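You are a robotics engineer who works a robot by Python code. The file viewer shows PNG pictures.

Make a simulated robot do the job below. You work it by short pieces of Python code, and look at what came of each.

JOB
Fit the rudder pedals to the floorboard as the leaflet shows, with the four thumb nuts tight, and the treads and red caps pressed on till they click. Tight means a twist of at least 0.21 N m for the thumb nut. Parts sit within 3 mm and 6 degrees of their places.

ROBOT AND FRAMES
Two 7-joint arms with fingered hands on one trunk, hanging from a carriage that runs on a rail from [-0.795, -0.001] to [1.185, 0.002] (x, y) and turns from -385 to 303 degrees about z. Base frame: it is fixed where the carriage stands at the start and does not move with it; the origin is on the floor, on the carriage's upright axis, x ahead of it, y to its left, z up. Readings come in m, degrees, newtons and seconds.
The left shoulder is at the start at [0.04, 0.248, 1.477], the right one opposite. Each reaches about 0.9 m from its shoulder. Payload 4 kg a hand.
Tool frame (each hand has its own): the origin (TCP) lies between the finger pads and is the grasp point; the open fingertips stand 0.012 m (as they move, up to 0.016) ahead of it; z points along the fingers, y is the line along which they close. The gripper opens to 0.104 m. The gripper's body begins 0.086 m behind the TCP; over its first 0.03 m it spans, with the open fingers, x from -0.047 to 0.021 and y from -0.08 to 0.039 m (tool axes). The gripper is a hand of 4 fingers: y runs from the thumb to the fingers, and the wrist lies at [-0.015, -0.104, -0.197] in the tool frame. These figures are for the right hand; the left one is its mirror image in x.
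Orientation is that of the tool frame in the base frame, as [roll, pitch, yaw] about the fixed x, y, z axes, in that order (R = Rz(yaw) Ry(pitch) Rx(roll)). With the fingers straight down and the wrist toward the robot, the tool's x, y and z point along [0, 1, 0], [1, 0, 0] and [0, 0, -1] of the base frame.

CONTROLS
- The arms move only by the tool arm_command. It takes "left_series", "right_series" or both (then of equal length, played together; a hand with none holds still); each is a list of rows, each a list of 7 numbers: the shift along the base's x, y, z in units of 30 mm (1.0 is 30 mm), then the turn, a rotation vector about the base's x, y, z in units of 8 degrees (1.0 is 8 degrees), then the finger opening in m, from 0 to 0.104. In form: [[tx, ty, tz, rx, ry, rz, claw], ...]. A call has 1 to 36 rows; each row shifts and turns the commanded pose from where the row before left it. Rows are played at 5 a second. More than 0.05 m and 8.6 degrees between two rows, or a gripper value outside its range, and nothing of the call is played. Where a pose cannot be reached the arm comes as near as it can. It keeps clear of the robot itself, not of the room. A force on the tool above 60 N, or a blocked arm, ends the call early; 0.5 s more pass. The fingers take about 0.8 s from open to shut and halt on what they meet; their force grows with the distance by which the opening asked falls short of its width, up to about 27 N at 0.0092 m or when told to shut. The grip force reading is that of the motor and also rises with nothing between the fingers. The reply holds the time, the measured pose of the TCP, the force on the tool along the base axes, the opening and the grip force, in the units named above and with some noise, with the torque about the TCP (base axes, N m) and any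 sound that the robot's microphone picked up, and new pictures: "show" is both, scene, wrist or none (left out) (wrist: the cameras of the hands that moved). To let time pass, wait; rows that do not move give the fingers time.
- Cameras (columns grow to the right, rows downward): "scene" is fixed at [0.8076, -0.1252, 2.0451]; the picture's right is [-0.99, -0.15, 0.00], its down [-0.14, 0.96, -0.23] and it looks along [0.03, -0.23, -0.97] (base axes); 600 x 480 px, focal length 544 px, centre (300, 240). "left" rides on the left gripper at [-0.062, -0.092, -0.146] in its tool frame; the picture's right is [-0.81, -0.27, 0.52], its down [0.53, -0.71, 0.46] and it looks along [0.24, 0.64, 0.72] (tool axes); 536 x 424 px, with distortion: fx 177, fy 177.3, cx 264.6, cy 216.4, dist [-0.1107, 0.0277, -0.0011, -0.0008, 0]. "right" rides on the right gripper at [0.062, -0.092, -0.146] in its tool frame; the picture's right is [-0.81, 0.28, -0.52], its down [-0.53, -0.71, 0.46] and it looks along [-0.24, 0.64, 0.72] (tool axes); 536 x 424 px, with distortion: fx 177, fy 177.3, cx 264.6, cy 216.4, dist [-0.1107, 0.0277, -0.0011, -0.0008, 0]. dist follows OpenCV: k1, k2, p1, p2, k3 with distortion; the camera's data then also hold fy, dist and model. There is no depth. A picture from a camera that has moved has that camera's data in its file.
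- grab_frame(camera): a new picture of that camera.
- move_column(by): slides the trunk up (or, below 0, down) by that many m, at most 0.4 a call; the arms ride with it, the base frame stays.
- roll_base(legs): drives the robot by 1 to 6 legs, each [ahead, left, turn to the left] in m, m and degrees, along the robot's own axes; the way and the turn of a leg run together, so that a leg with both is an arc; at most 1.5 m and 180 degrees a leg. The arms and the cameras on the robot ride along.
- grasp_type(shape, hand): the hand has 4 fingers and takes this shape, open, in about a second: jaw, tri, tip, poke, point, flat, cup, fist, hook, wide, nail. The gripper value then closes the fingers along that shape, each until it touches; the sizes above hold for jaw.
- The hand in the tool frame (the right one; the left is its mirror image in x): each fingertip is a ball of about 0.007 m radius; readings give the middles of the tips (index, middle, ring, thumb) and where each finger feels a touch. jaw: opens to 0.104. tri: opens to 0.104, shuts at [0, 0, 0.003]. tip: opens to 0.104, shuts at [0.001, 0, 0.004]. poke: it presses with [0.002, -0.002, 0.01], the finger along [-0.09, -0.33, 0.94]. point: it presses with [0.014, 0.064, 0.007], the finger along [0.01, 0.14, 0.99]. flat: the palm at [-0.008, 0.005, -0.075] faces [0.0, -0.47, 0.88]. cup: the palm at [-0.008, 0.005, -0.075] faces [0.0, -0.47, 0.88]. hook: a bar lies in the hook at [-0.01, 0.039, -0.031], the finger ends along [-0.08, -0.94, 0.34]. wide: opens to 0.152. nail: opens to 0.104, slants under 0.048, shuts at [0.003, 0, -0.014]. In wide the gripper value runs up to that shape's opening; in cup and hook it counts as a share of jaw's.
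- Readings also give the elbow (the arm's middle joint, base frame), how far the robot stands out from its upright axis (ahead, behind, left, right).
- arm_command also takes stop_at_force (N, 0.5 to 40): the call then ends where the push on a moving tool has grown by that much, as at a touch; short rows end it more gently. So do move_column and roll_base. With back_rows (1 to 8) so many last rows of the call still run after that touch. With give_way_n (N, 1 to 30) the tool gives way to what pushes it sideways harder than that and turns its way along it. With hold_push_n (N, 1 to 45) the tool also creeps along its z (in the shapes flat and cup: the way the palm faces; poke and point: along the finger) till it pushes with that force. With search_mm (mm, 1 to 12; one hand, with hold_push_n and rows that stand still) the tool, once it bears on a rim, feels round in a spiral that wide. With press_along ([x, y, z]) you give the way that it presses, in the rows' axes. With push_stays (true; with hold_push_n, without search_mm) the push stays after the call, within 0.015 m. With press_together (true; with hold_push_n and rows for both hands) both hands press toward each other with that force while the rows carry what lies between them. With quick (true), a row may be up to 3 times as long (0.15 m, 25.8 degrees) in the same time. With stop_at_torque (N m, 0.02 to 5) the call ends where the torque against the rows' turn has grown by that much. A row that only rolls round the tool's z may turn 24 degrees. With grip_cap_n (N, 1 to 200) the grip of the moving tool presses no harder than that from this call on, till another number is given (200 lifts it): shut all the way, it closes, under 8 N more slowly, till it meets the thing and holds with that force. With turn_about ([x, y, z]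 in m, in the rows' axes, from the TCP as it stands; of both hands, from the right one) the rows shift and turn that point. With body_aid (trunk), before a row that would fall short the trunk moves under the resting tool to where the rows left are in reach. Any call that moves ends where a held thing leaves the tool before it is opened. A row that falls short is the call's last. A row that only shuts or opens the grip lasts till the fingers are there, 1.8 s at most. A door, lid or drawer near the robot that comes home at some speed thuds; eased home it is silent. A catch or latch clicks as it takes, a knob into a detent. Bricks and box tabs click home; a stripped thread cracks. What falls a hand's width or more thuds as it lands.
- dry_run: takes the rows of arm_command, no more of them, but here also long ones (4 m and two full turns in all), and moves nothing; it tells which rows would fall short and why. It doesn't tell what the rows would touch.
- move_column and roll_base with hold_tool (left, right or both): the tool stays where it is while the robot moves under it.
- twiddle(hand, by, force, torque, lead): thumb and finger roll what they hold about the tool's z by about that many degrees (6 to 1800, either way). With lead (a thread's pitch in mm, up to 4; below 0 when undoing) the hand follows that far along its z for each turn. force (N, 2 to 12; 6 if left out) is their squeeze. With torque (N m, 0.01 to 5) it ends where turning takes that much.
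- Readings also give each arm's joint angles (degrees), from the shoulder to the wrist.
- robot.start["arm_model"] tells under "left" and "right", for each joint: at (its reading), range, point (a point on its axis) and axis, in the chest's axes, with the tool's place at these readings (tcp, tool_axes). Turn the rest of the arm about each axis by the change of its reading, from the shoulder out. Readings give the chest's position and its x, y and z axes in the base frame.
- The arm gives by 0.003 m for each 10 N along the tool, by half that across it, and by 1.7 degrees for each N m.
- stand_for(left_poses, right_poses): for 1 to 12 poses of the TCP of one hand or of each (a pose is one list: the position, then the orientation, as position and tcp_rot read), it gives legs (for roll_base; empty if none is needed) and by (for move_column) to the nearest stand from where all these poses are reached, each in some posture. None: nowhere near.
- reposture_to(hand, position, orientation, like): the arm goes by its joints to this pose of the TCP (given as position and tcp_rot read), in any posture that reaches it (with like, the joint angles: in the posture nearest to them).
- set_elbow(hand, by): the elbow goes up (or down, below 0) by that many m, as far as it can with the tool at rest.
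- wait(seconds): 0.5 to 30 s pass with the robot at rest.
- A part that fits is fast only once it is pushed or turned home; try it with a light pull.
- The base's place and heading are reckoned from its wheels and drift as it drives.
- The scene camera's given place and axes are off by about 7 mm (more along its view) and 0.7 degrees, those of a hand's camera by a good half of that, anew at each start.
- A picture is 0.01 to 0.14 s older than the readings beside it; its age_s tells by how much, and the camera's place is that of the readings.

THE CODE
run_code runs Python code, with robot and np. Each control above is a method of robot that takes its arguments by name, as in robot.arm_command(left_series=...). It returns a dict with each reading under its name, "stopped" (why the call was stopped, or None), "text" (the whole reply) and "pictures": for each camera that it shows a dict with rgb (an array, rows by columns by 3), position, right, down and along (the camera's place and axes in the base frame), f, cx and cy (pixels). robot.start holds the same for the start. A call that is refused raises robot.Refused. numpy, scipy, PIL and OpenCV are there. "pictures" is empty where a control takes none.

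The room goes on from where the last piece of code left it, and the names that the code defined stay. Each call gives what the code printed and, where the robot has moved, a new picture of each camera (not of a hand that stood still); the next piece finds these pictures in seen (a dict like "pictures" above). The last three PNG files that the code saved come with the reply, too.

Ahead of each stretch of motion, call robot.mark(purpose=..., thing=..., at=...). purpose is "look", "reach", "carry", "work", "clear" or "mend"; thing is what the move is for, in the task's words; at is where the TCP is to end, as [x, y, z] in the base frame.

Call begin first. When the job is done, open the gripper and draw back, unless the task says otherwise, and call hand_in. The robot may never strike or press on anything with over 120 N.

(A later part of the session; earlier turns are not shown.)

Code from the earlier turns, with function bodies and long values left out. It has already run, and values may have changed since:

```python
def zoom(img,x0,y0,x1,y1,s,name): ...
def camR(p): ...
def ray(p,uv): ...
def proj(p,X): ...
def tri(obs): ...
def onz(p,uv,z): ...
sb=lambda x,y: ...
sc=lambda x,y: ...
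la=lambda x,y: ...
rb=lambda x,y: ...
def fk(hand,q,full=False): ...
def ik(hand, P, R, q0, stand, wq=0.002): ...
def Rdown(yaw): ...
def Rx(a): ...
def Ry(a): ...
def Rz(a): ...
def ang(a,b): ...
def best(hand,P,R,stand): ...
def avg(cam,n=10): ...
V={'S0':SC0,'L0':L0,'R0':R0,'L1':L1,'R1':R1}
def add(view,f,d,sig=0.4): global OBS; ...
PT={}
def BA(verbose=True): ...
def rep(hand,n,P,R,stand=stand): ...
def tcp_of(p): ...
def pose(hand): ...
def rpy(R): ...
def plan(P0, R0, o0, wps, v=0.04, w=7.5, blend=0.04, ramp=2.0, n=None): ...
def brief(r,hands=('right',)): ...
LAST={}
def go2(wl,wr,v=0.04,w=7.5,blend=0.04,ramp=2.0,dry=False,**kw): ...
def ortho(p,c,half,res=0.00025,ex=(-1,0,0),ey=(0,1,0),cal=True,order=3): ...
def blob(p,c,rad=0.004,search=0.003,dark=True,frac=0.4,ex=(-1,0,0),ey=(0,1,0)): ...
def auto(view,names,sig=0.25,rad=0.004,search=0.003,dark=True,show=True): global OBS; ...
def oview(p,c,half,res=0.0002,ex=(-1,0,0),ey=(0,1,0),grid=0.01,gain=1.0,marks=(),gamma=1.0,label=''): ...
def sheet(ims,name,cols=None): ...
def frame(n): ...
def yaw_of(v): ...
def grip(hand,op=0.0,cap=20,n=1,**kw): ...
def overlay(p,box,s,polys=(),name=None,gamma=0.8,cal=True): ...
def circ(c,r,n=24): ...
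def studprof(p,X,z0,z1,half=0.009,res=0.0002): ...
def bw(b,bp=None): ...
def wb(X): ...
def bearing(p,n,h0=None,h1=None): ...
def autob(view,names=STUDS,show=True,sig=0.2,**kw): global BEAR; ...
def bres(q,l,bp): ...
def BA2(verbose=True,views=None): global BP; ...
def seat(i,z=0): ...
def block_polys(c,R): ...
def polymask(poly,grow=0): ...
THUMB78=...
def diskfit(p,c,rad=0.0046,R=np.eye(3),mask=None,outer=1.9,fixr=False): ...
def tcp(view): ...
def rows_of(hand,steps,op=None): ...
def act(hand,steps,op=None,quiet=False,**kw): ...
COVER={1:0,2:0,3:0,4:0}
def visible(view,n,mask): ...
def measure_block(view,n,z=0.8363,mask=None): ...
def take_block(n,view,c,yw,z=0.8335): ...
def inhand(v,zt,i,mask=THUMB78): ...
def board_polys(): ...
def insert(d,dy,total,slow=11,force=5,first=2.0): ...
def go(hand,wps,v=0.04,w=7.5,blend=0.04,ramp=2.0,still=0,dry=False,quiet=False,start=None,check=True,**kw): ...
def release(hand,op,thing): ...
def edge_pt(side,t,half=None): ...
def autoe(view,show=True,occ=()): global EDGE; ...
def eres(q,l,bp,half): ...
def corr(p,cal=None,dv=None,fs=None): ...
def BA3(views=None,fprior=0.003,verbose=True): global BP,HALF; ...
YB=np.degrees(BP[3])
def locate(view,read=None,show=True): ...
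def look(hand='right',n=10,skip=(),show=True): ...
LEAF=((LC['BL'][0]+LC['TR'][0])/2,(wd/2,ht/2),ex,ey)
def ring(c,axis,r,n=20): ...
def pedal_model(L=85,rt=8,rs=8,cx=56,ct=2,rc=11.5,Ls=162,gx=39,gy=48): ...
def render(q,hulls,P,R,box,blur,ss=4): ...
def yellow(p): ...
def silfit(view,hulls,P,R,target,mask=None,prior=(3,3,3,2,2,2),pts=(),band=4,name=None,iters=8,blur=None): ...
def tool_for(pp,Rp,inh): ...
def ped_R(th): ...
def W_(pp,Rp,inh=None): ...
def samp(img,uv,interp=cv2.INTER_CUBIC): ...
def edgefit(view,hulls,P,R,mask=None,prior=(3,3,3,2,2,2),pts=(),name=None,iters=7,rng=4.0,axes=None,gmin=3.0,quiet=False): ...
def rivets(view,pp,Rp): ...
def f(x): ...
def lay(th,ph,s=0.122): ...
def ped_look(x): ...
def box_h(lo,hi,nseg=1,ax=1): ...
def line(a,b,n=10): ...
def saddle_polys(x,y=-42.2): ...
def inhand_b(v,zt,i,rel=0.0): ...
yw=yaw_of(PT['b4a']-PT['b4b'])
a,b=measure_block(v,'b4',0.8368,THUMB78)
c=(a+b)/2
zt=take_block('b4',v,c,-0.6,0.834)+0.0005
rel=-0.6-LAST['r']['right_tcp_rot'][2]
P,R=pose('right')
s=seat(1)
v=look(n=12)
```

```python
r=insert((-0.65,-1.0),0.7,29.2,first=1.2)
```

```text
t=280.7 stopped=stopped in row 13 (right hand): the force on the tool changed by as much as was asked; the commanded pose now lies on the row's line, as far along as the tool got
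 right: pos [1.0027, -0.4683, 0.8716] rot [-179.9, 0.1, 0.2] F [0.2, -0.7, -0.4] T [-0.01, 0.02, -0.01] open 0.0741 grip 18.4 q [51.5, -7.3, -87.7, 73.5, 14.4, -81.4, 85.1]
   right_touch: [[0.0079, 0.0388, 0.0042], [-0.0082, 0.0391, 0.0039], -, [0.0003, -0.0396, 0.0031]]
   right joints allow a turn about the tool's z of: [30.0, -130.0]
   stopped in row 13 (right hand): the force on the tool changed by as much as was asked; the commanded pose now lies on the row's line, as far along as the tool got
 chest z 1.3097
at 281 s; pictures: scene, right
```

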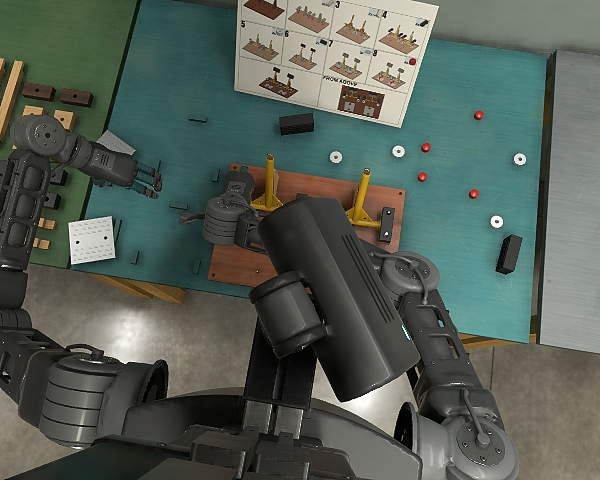

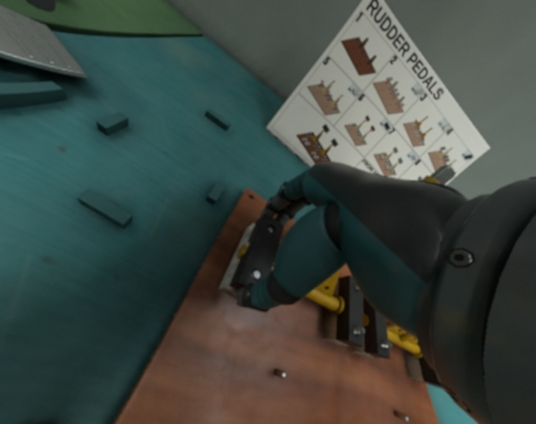

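```python
robot.mark(purpose='mend',thing='fourth black clamp block (caught on the collar)',at=[s[0]+0.0005,s[1],0.862])
r=act('right',[(0.8,0,0.6),(0.9,0,0),(0,0,-1.2)]+[(0,0,-1.5)]*7+[(0,0,-1)],stop_at_force=6)
```

```text
t=284.2 stopped=stopped in row 11 (right hand): the force on the tool changed by as much as was asked; the commanded pose now lies on the row's line, as far along as the tool got
 right: pos [1.0034, -0.4693, 0.8649] rot [180.0, 0.1, 0.2] F [-2.1, 0.5, 0.1] T [-0.04, -0.04, -0.07] open 0.0734 grip 18.5 q [50.9, -7.7, -87.9, 72.3, 13.8, -80.6, 85.3]
   right_touch: [[0.0078, 0.039, 0.0041], [-0.0085, 0.0392, 0.0049], -, [0.0006, -0.0391, 0.003]]
   right joints allow a turn about the tool's z of: [30.0, -130.0]
   stopped in row 11 (right hand): the force on the tool changed by as much as was asked; the commanded pose now lies on the row's line, as far along as the tool got
 chest z 1.3097
at 284 s; pictures: scene, right
```

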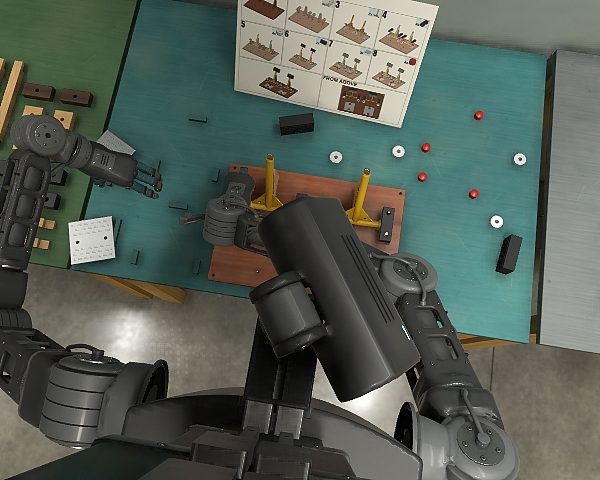

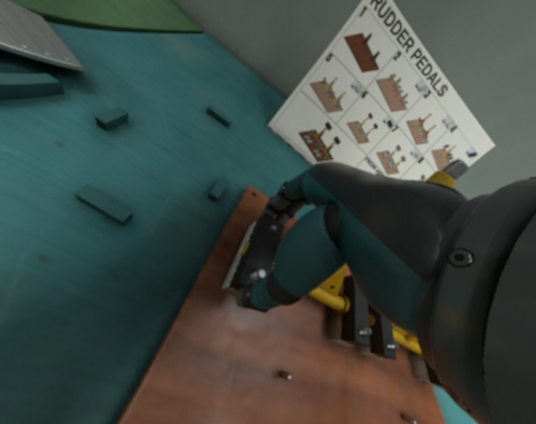

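```python
robot.mark(purpose='work',thing='fourth black clamp block',at=[s[0],s[1],0.862])
r=act('right',[(-0.5,0,-0.8),(0,0,-1),(0,0,-1),(0,0,-1),(0,0,-1),(0,0,-1)],stop_at_force=11)
v=look(n=6); P,R=tcp(v); print(P)
overlay(V[v],(200,200,400,380),6,[],'b.png',gamma=0.6)
vl=look('left',n=6); overlay(V[vl],(200,130,300,230),10,[],'a.png',gamma=0.6)
```

```text
t=287.1 stopped=stopped in row 6 (right hand): the force on the tool changed by as much as was asked; the commanded pose now lies on the row's line, as far along as the tool got
 right: pos [1.0038, -0.4694, 0.8647] rot [180.0, 0.0, 0.2] F [-1.3, 0.7, 2.4] T [0.0, 0.0, -0.02] open 0.0734 grip 18.2 q [50.7, -7.7, -87.8, 72.3, 13.6, -80.5, 85.1]
   right_touch: [[0.0091, 0.0396, 0.0037], [-0.0085, 0.0387, 0.0039], -, [0.0009, -0.0391, 0.0038]]
   right joints allow a turn about the tool's z of: [30.0, -130.0]
   stopped in row 6 (right hand): the force on the tool changed by as much as was asked; the commanded pose now lies on the row's line, as far along as the tool got
 chest z 1.3096
R46 dv [ 0.19 -0.68 -0.14] [-0.   -0.01  0.  ] sd [0.47 0.32 0.37] res {} {'pinL1': 0.1} edges 1 0.08
[ 1.0038 -0.4693  0.8646]
L47 dv [-0.14  0.12  0.37] [ 0. -0. -0.] sd [0.44 0.31 0.44] res {'BL': [0.1, 0.0]} {} edges 5 0.1
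at 293 s; pictures: scene, b.png, a.png
```

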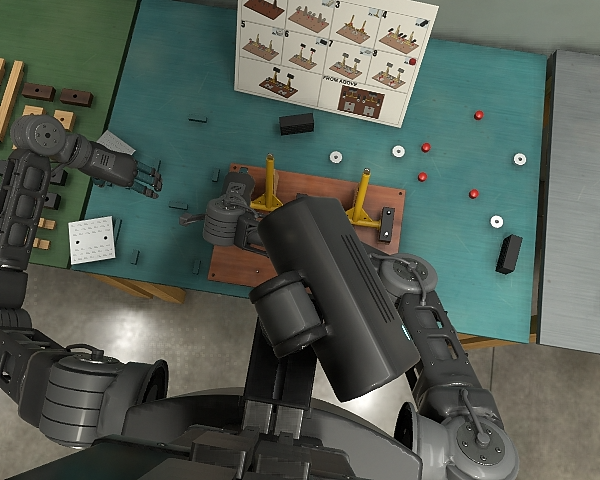

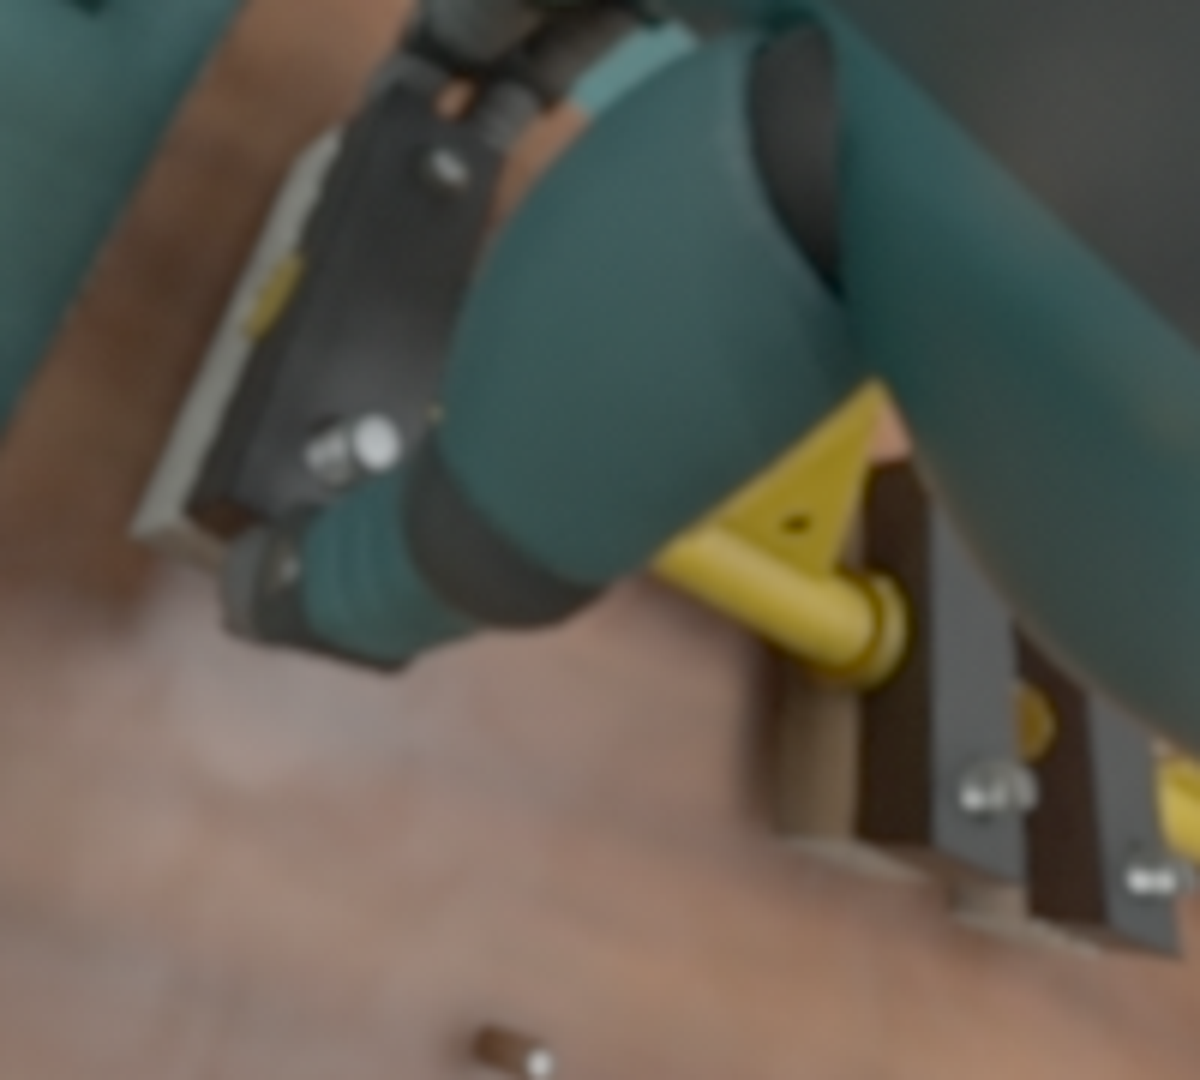

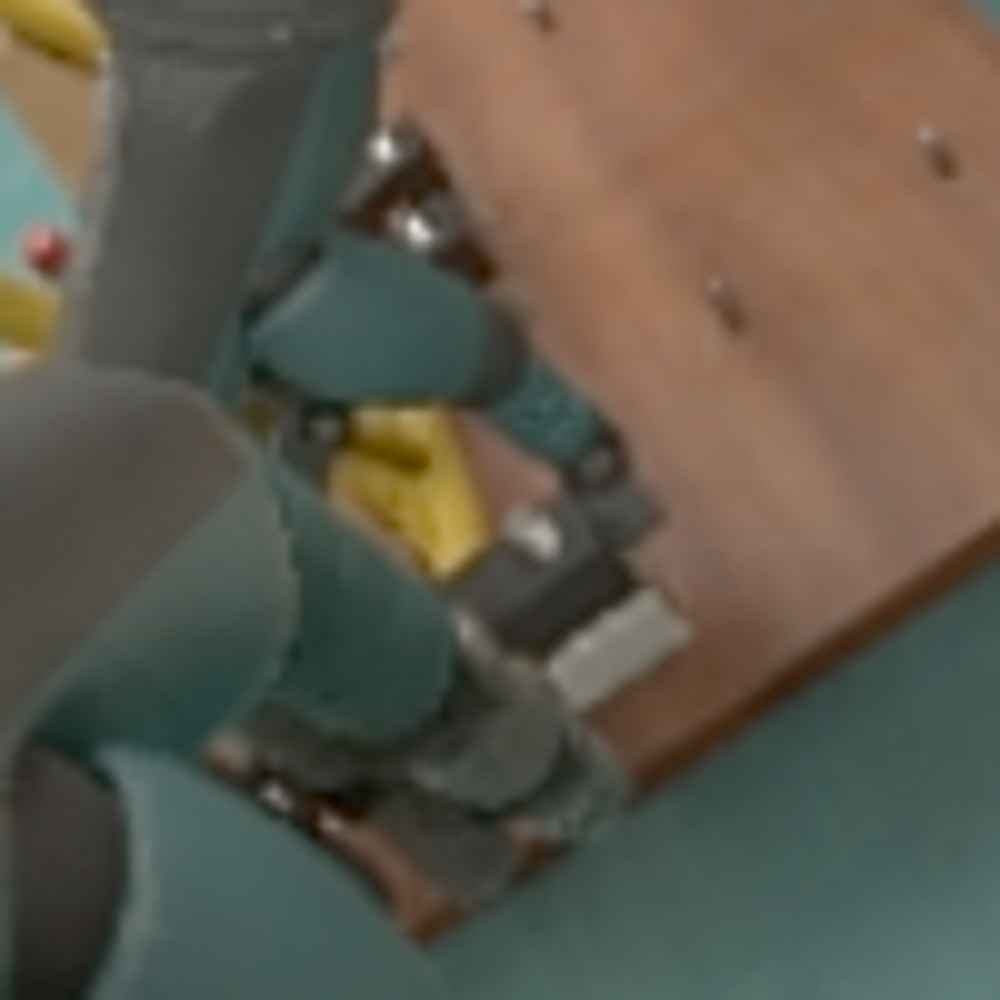

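```python
COVER[1]=2
release('right',0.088,'fourth black clamp block')
v=look(n=8)
def stack_polys(x,z0=17,z1=34,w=13,y=-42.2):
    L=[]
    for z in (0,z0,z1): L.append(bw(np.concatenate([line([x+w,y-39,z],[x+w,y+39,z]),line([x+w,y+39,z],[x-w,y+39,z])])))
    L.append(bw(np.concatenate([line([x-w,y+39,z1],[x-w,y-39,z1]),line([x-w,y-39,z1],[x+w,y-39,z1])])))
    L+=[circ(bw([x,-16.2,z1]),0.004),circ(bw([x,-16.2,43.8]),0.004),circ(bw([x,-68.2,z1]),0.004)]
    return L
sheet([overlay(V[v],(210,200,300,320),8,stack_polys(172),gamma=0.6),overlay(V[v],(310,260,400,380),8,stack_polys(28)+stack_polys(-28),gamma=0.6)],'a.png')
sheet([oview(V[vv],bw([x_+13,-42.2,20]),(0.05,0.028),0.000125,(0,-1,0),(0,0,-1),label=vv+str(x_),gamma=0.6) for vv,x_ in ((v,172),(v,28),('R45',28),('R41',-172),('L47',172),('R43',-172))],'b.png',2)
```

```text
released [1.0019, -0.4698, 0.8631] 0.0883 [-0.6, -0.7, 0.2] []
R48 dv [-1.25 -1.02  0.18] [-0.01  0.01  0.  ] sd [0.6  0.6  0.38] res {} {'pinL1': 2.4} edges 1 0.11
at 300 s; pictures: scene, right, a.png, b.png
```

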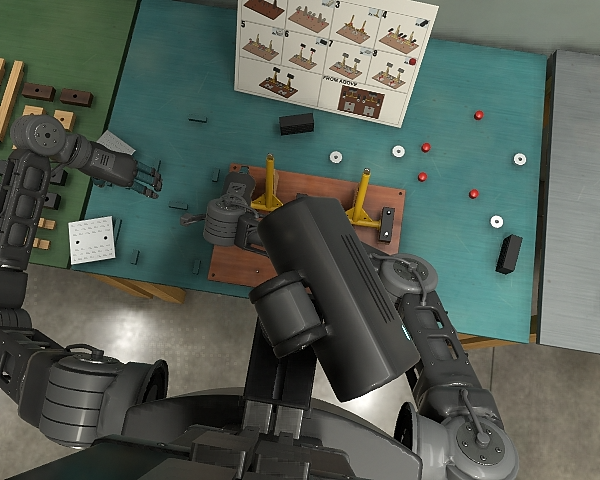

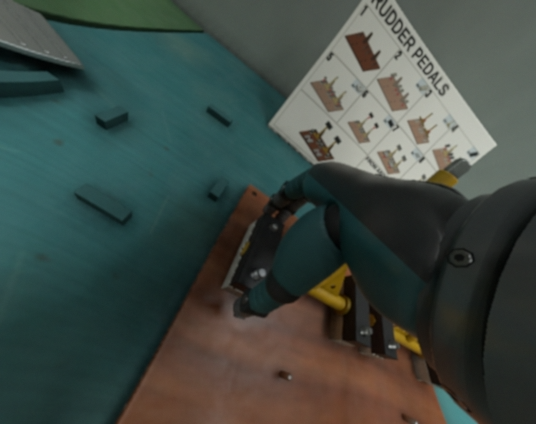

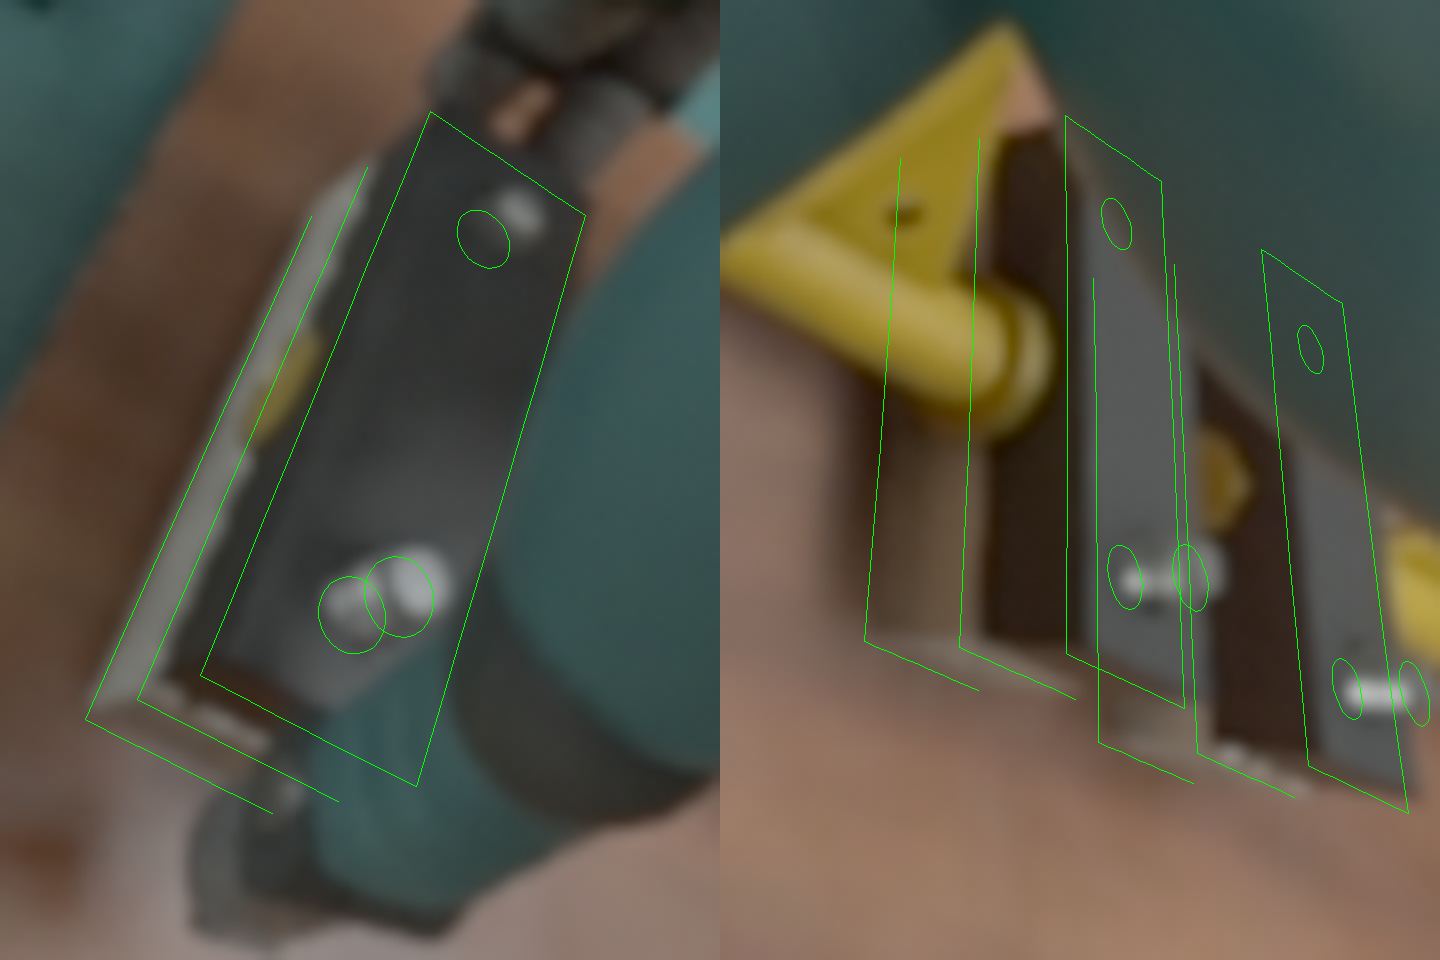

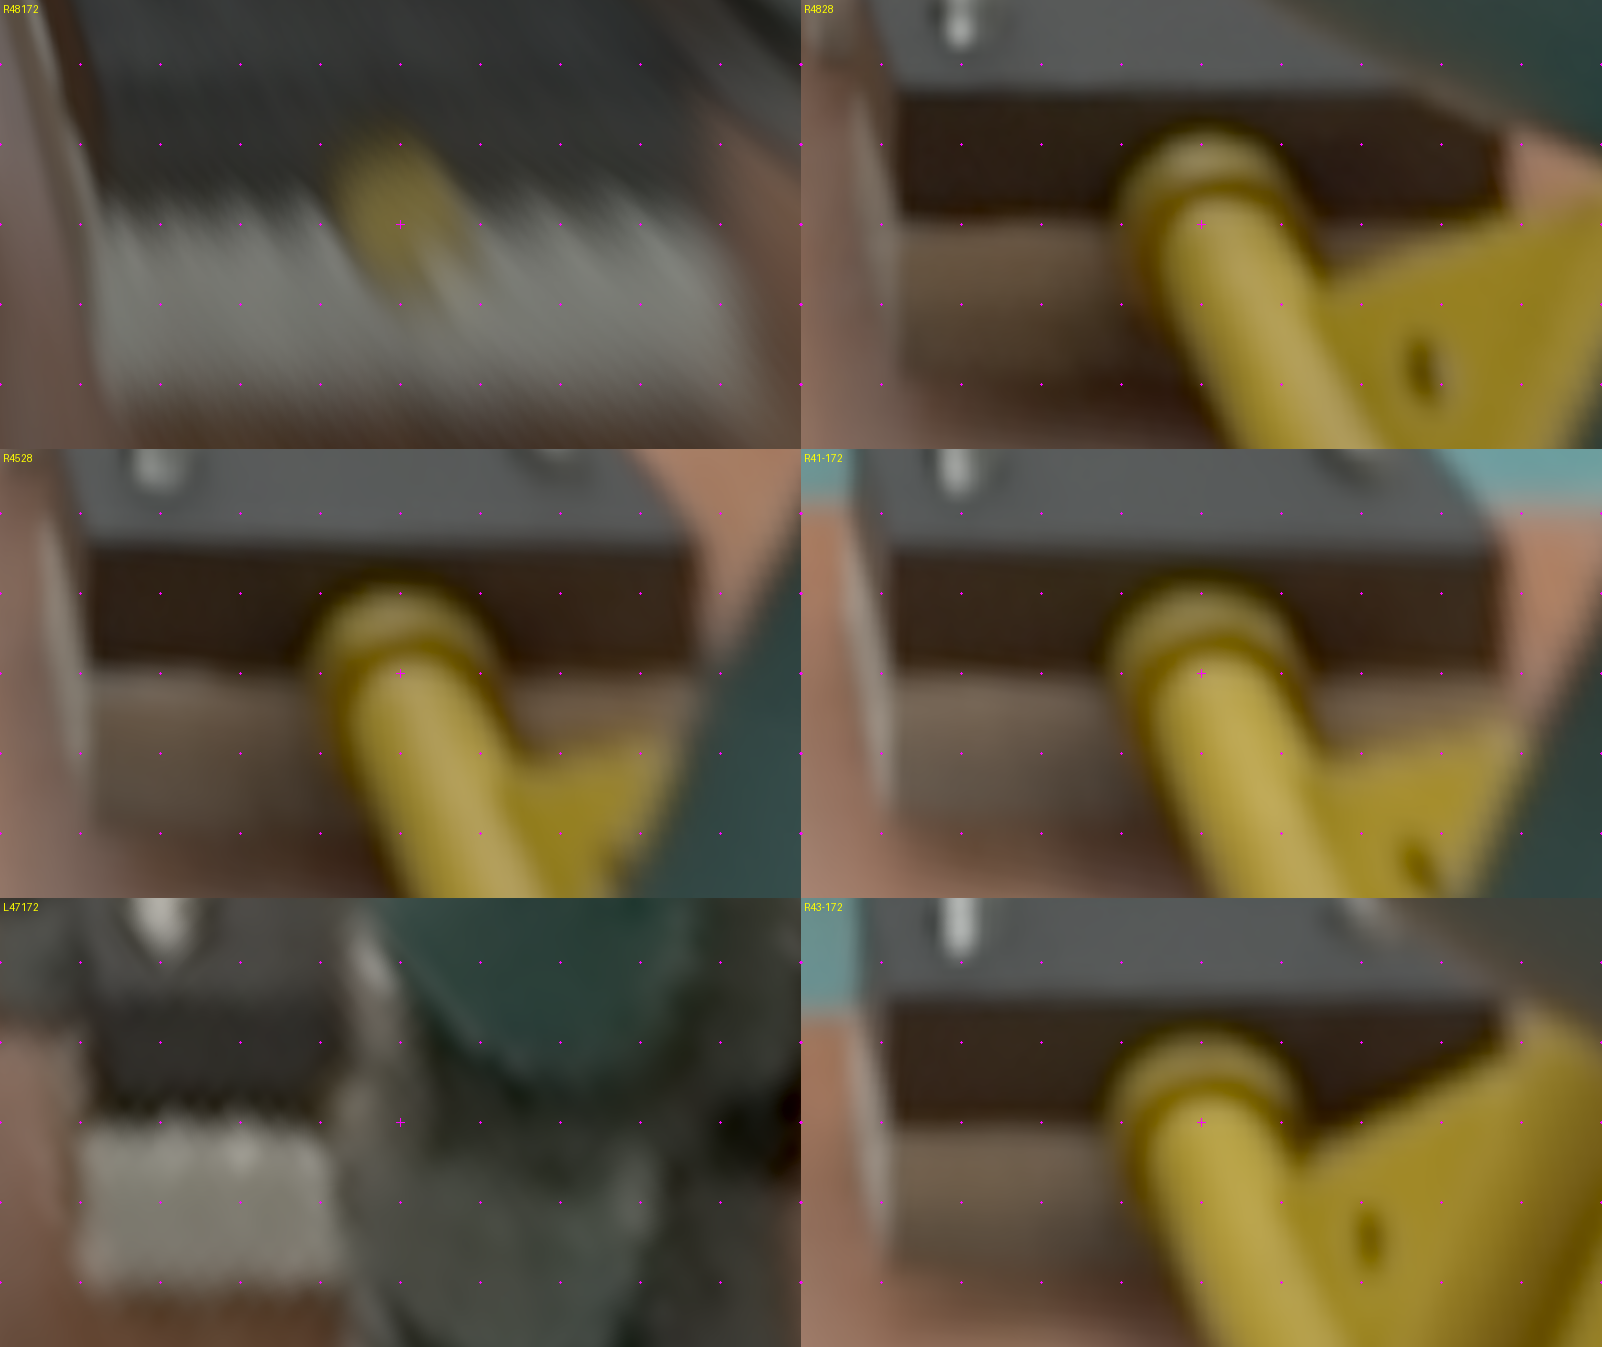

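```python
ims=[]
for vv,n in (('L23','n1'),('L24','n1'),('L21','n3'),('L29','n1'),('R39','n1'),('R44','n2'),('R15','n3'),('R44','n3'),('R42','n3'),('L2','n3')):
    q=corr(V[vv]); d_=PT[n]-q['position']; el=np.degrees(np.arctan2(-d_[2],np.hypot(*d_[:2]))); d_/=np.linalg.norm(d_); ex_=np.cross(d_,[0,0,1]); ex_/=np.linalg.norm(ex_); ey_=np.cross(d_,ex_)
    c_=np.r_[PT[n][:2],0.8272]
    ims.append(oview(V[vv],c_,(0.022,0.02),0.000125,ex_,ey_,grid=0.005,label=f'{vv} {n} el{el:.0f}',marks=[circ(PT[n],0.014),circ(np.r_[PT[n][:2],0.8202],0.007)]))
sheet(ims,'a.png',5)
for n in ('n1','n2','n3','n4','r1','r2','r3','r4'): print(n,PT[n])
```

```text
n1 [ 0.7968 -0.6216  0.8342]
n2 [ 0.6514 -0.661   0.8342]
n3 [ 0.4053 -0.5248  0.8342]
n4 [ 0.3627 -0.6885  0.8342]
r1 [ 0.5866 -0.6087  0.8279]
r2 [ 0.5864 -0.6842  0.8279]
r3 [ 0.4618 -0.5863  0.8279]
r4 [ 0.4679 -0.79    0.8279]
at 300 s; pictures: a.png
```

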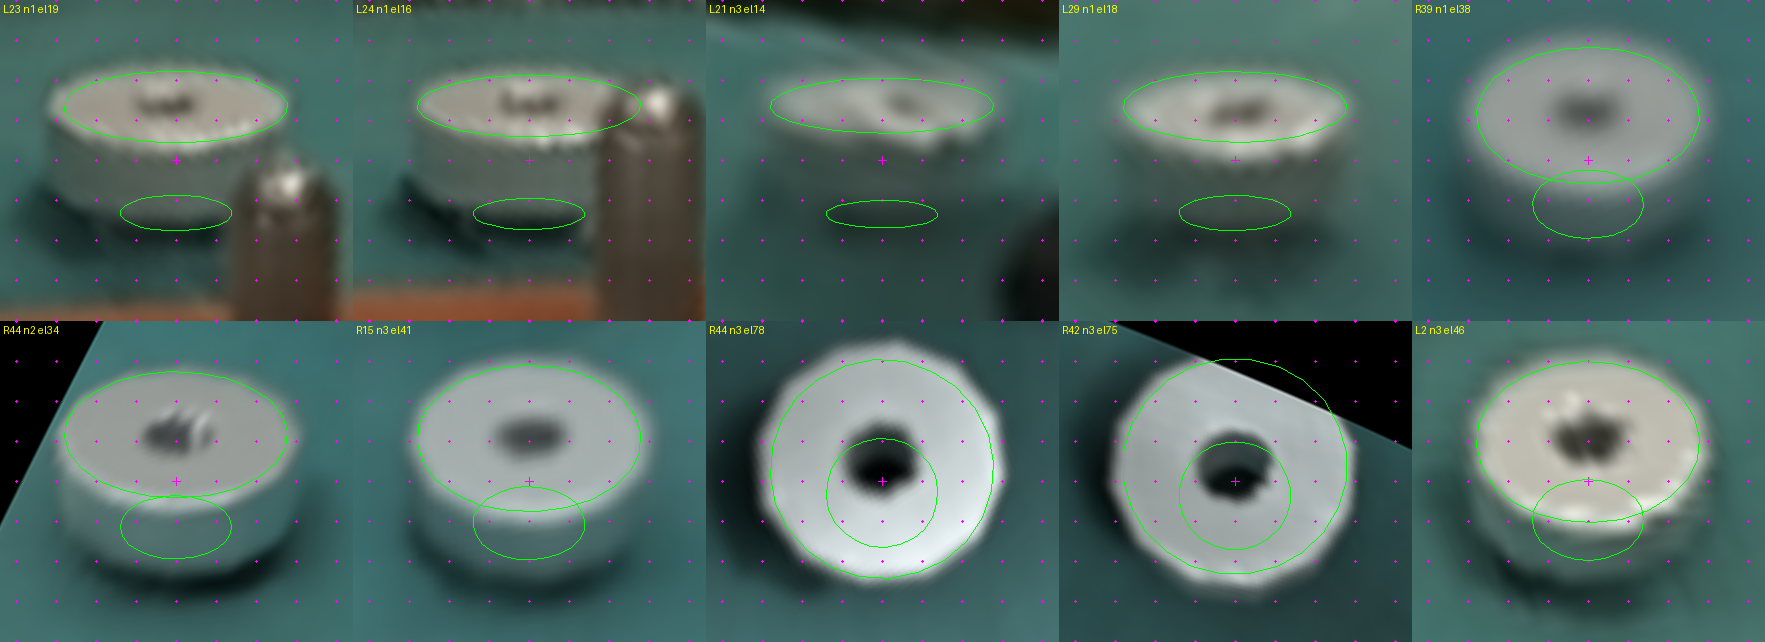

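```python
import inspect
from PIL import Image
s=robot.grab_frame(camera='scene'); 
p=s['pictures']['scene'] if 'pictures' in s and 'scene' in s['pictures'] else s
Image.fromarray(np.asarray(p['rgb']).astype(np.uint8)).resize((1200,960),Image.LANCZOS).save('a_scene.png')
Image.fromarray(np.clip(V['R48']['rgb'],0,255).astype(np.uint8)).resize((1072,848),Image.LANCZOS).save('b_R48.png')
Image.fromarray(np.clip(V['S0']['rgb'],0,255).astype(np.uint8)).resize((1200,960),Image.LANCZOS).save('c_S0.png')
print(LEAF.shape if hasattr(LEAF,'shape') else type(LEAF))
```

```text
<class 'tuple'>
at 302 s; pictures: a_scene.png, b_R48.png, c_S0.png
```

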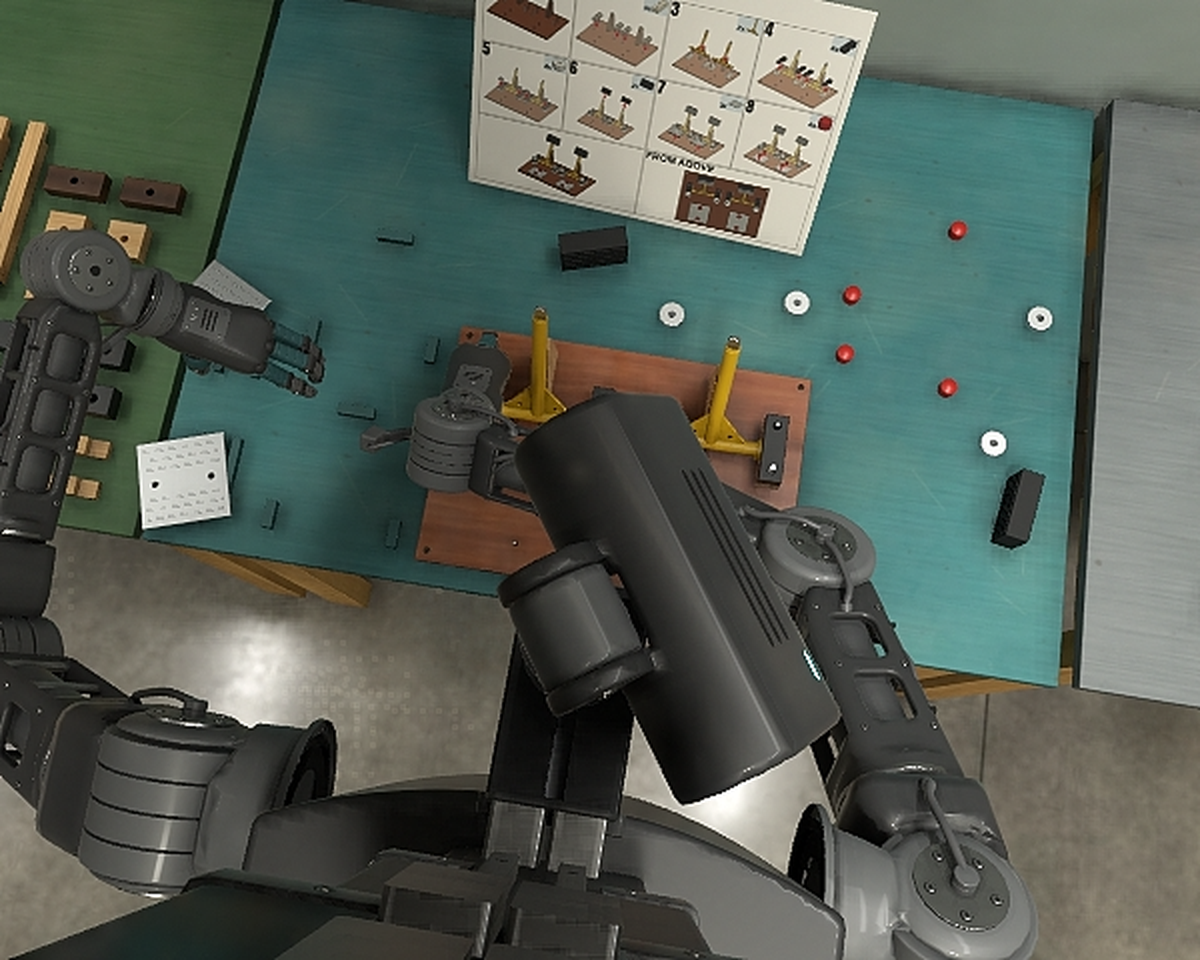

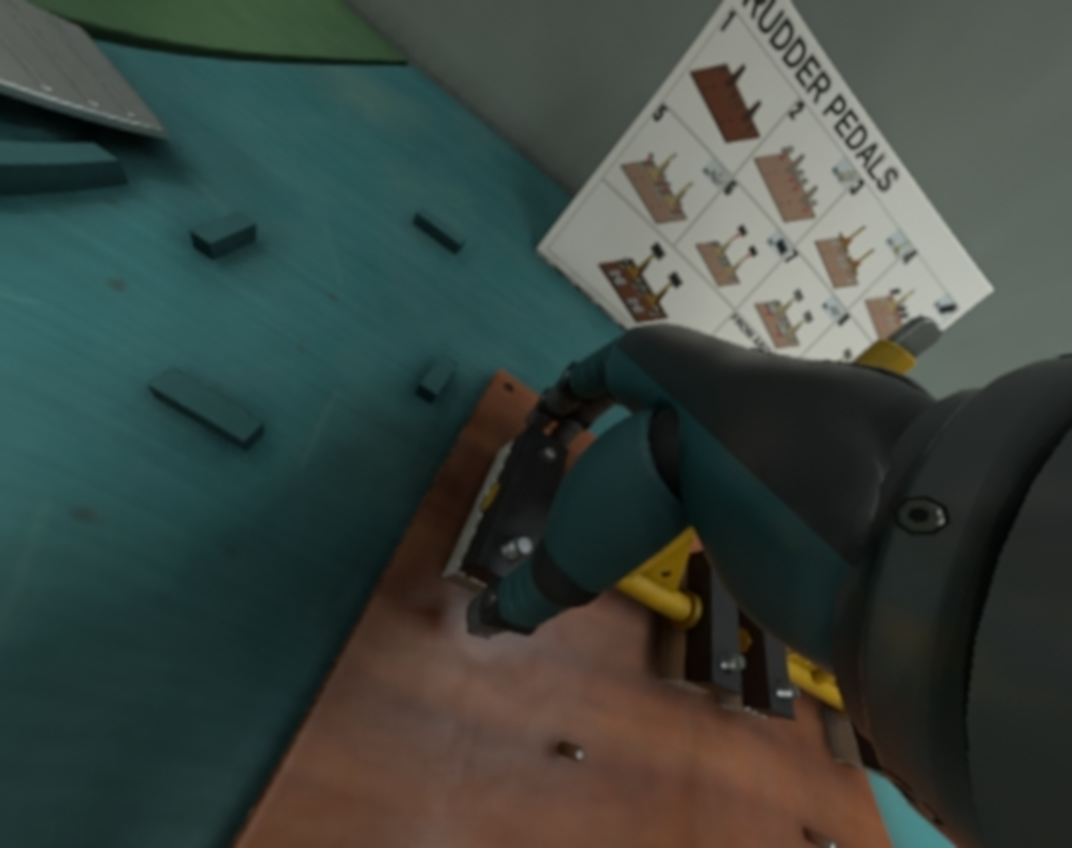

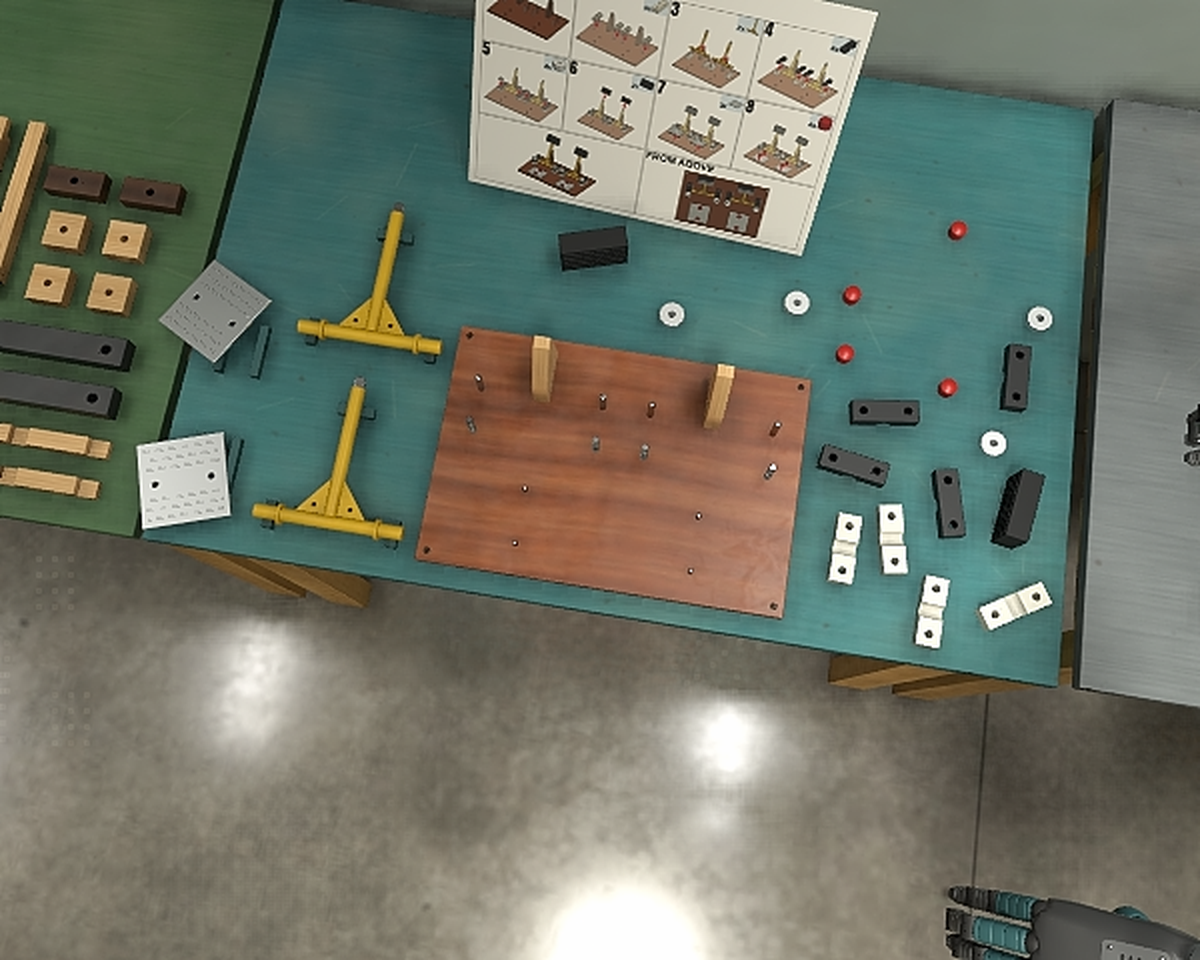

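```python
print([np.round(x,4) if hasattr(x,'shape') and x.size<10 else type(x) for x in LEAF])
print({k:np.round(tcp(k)[0],3).tolist() for k in V if k[0] in 'LR'})
```

```text
[array([ 0.8561, -0.8169,  0.9533]), <class 'tuple'>, array([-0.9969,  0.0789,  0.0031]), array([ 0.0368,  0.4981, -0.8664])]
{'L0': [0.458, -0.046, 1.179], 'R0': [0.286, -0.437, 1.165], 'L1': [0.776, -0.456, 1.179], 'R1': [0.385, -0.283, 1.165], 'L2': [0.776, -0.456, 1.052], 'R2': [0.386, -0.283, 1.038], 'L3': [1.209, -0.4, 1.02], 'R3': [0.564, -0.374, 0.9], 'R4': [0.56, -0.377, 0.847], 'R5': [0.56, -0.377, 0.846], 'R6': [0.553, -0.327, 0.864], 'R7': [0.549, -0.327, 0.831], 'R8': [0.552, -0.326, 0.833], 'R9': [0.66, -0.471, 0.891], 'R10': [0.66, -0.47, 0.845], 'R11': [0.51, -0.395, 0.868], 'R12': [0.805, -0.47, 0.892], 'R13': [0.46, -0.32, 0.865], 'R14': [0.858, -0.47, 0.89], 'R15': [0.367, -0.341, 0.864], 'R16': [1.004, -0.469, 0.89], 'R17': [1.005, -0.468, 0.846], 'L18': [1.143, -0.374, 0.885], 'R19': [0.449, -0.444, 0.876], 'L20': [1.145, -0.374, 0.841], 'L21': [0.73, -0.486, 0.956], 'R22': [0.449, -0.444, 0.876], 'L23': [0.73, -0.489, 0.925], 'L24': [0.729, -0.491, 0.911], 'Lrel': [0.732, -0.491, 0.91], 'L25': [1.143, -0.599, 0.886], 'L26': [1.143, -0.598, 0.84], 'L27': [1.125, -0.511, 0.942], 'R27': [0.45, -0.446, 0.875], 'L28': [1.125, -0.56, 0.91], 'L29': [1.125, -0.601, 0.834], 'L30': [1.126, -0.601, 0.834], 'L31': [1.126, -0.547, 0.833], 'L32': [1.127, -0.487, 0.904], 'L33': [0.93, -0.485, 0.957], 'L34': [0.93, -0.484, 0.925], 'L35': [0.93, -0.486, 0.914], 'L36': [0.929, -0.485, 0.911], 'Lrel2': [0.931, -0.485, 0.912], 'L37': [1.219, -0.429, 0.96], 'R38': [0.449, -0.444, 0.876], 'R39': [0.659, -0.469, 0.891], 'R40': [0.563, -0.471, 0.868], 'R41': [0.804, -0.469, 0.891], 'R42': [0.533, -0.542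, 0.869], 'R43': [0.861, -0.469, 0.891], 'R44': [0.384, -0.61, 0.869], 'R45': [1.003, -0.467, 0.891], 'R46': [1.004, -0.469, 0.865], 'L47': [1.218, -0.429, 0.96], 'R48': [1.002, -0.47, 0.863]}
at 302 s; pictures: none, as the robot has not moved
```

```python
c,hf,ex,ey=LEAF; print(hf)
ims=[]
for k in ['S0','L26','L21']:
    im,G=ortho(V[k],c,hf,0.0003,ex,ey)
    ims.append(Image.fromarray(np.clip(im*(1.0 if k=='S0' else 1.3),0,255).astype(np.uint8)))
ims[0].save('lf0.png'); ims[1].save('lf1.png'); ims[2].save('lf2.png')
```

```text
(np.float64(0.20992371370625423), np.float64(0.14982637447753203))
at 302 s; pictures: lf0.png, lf1.png, lf2.png
```

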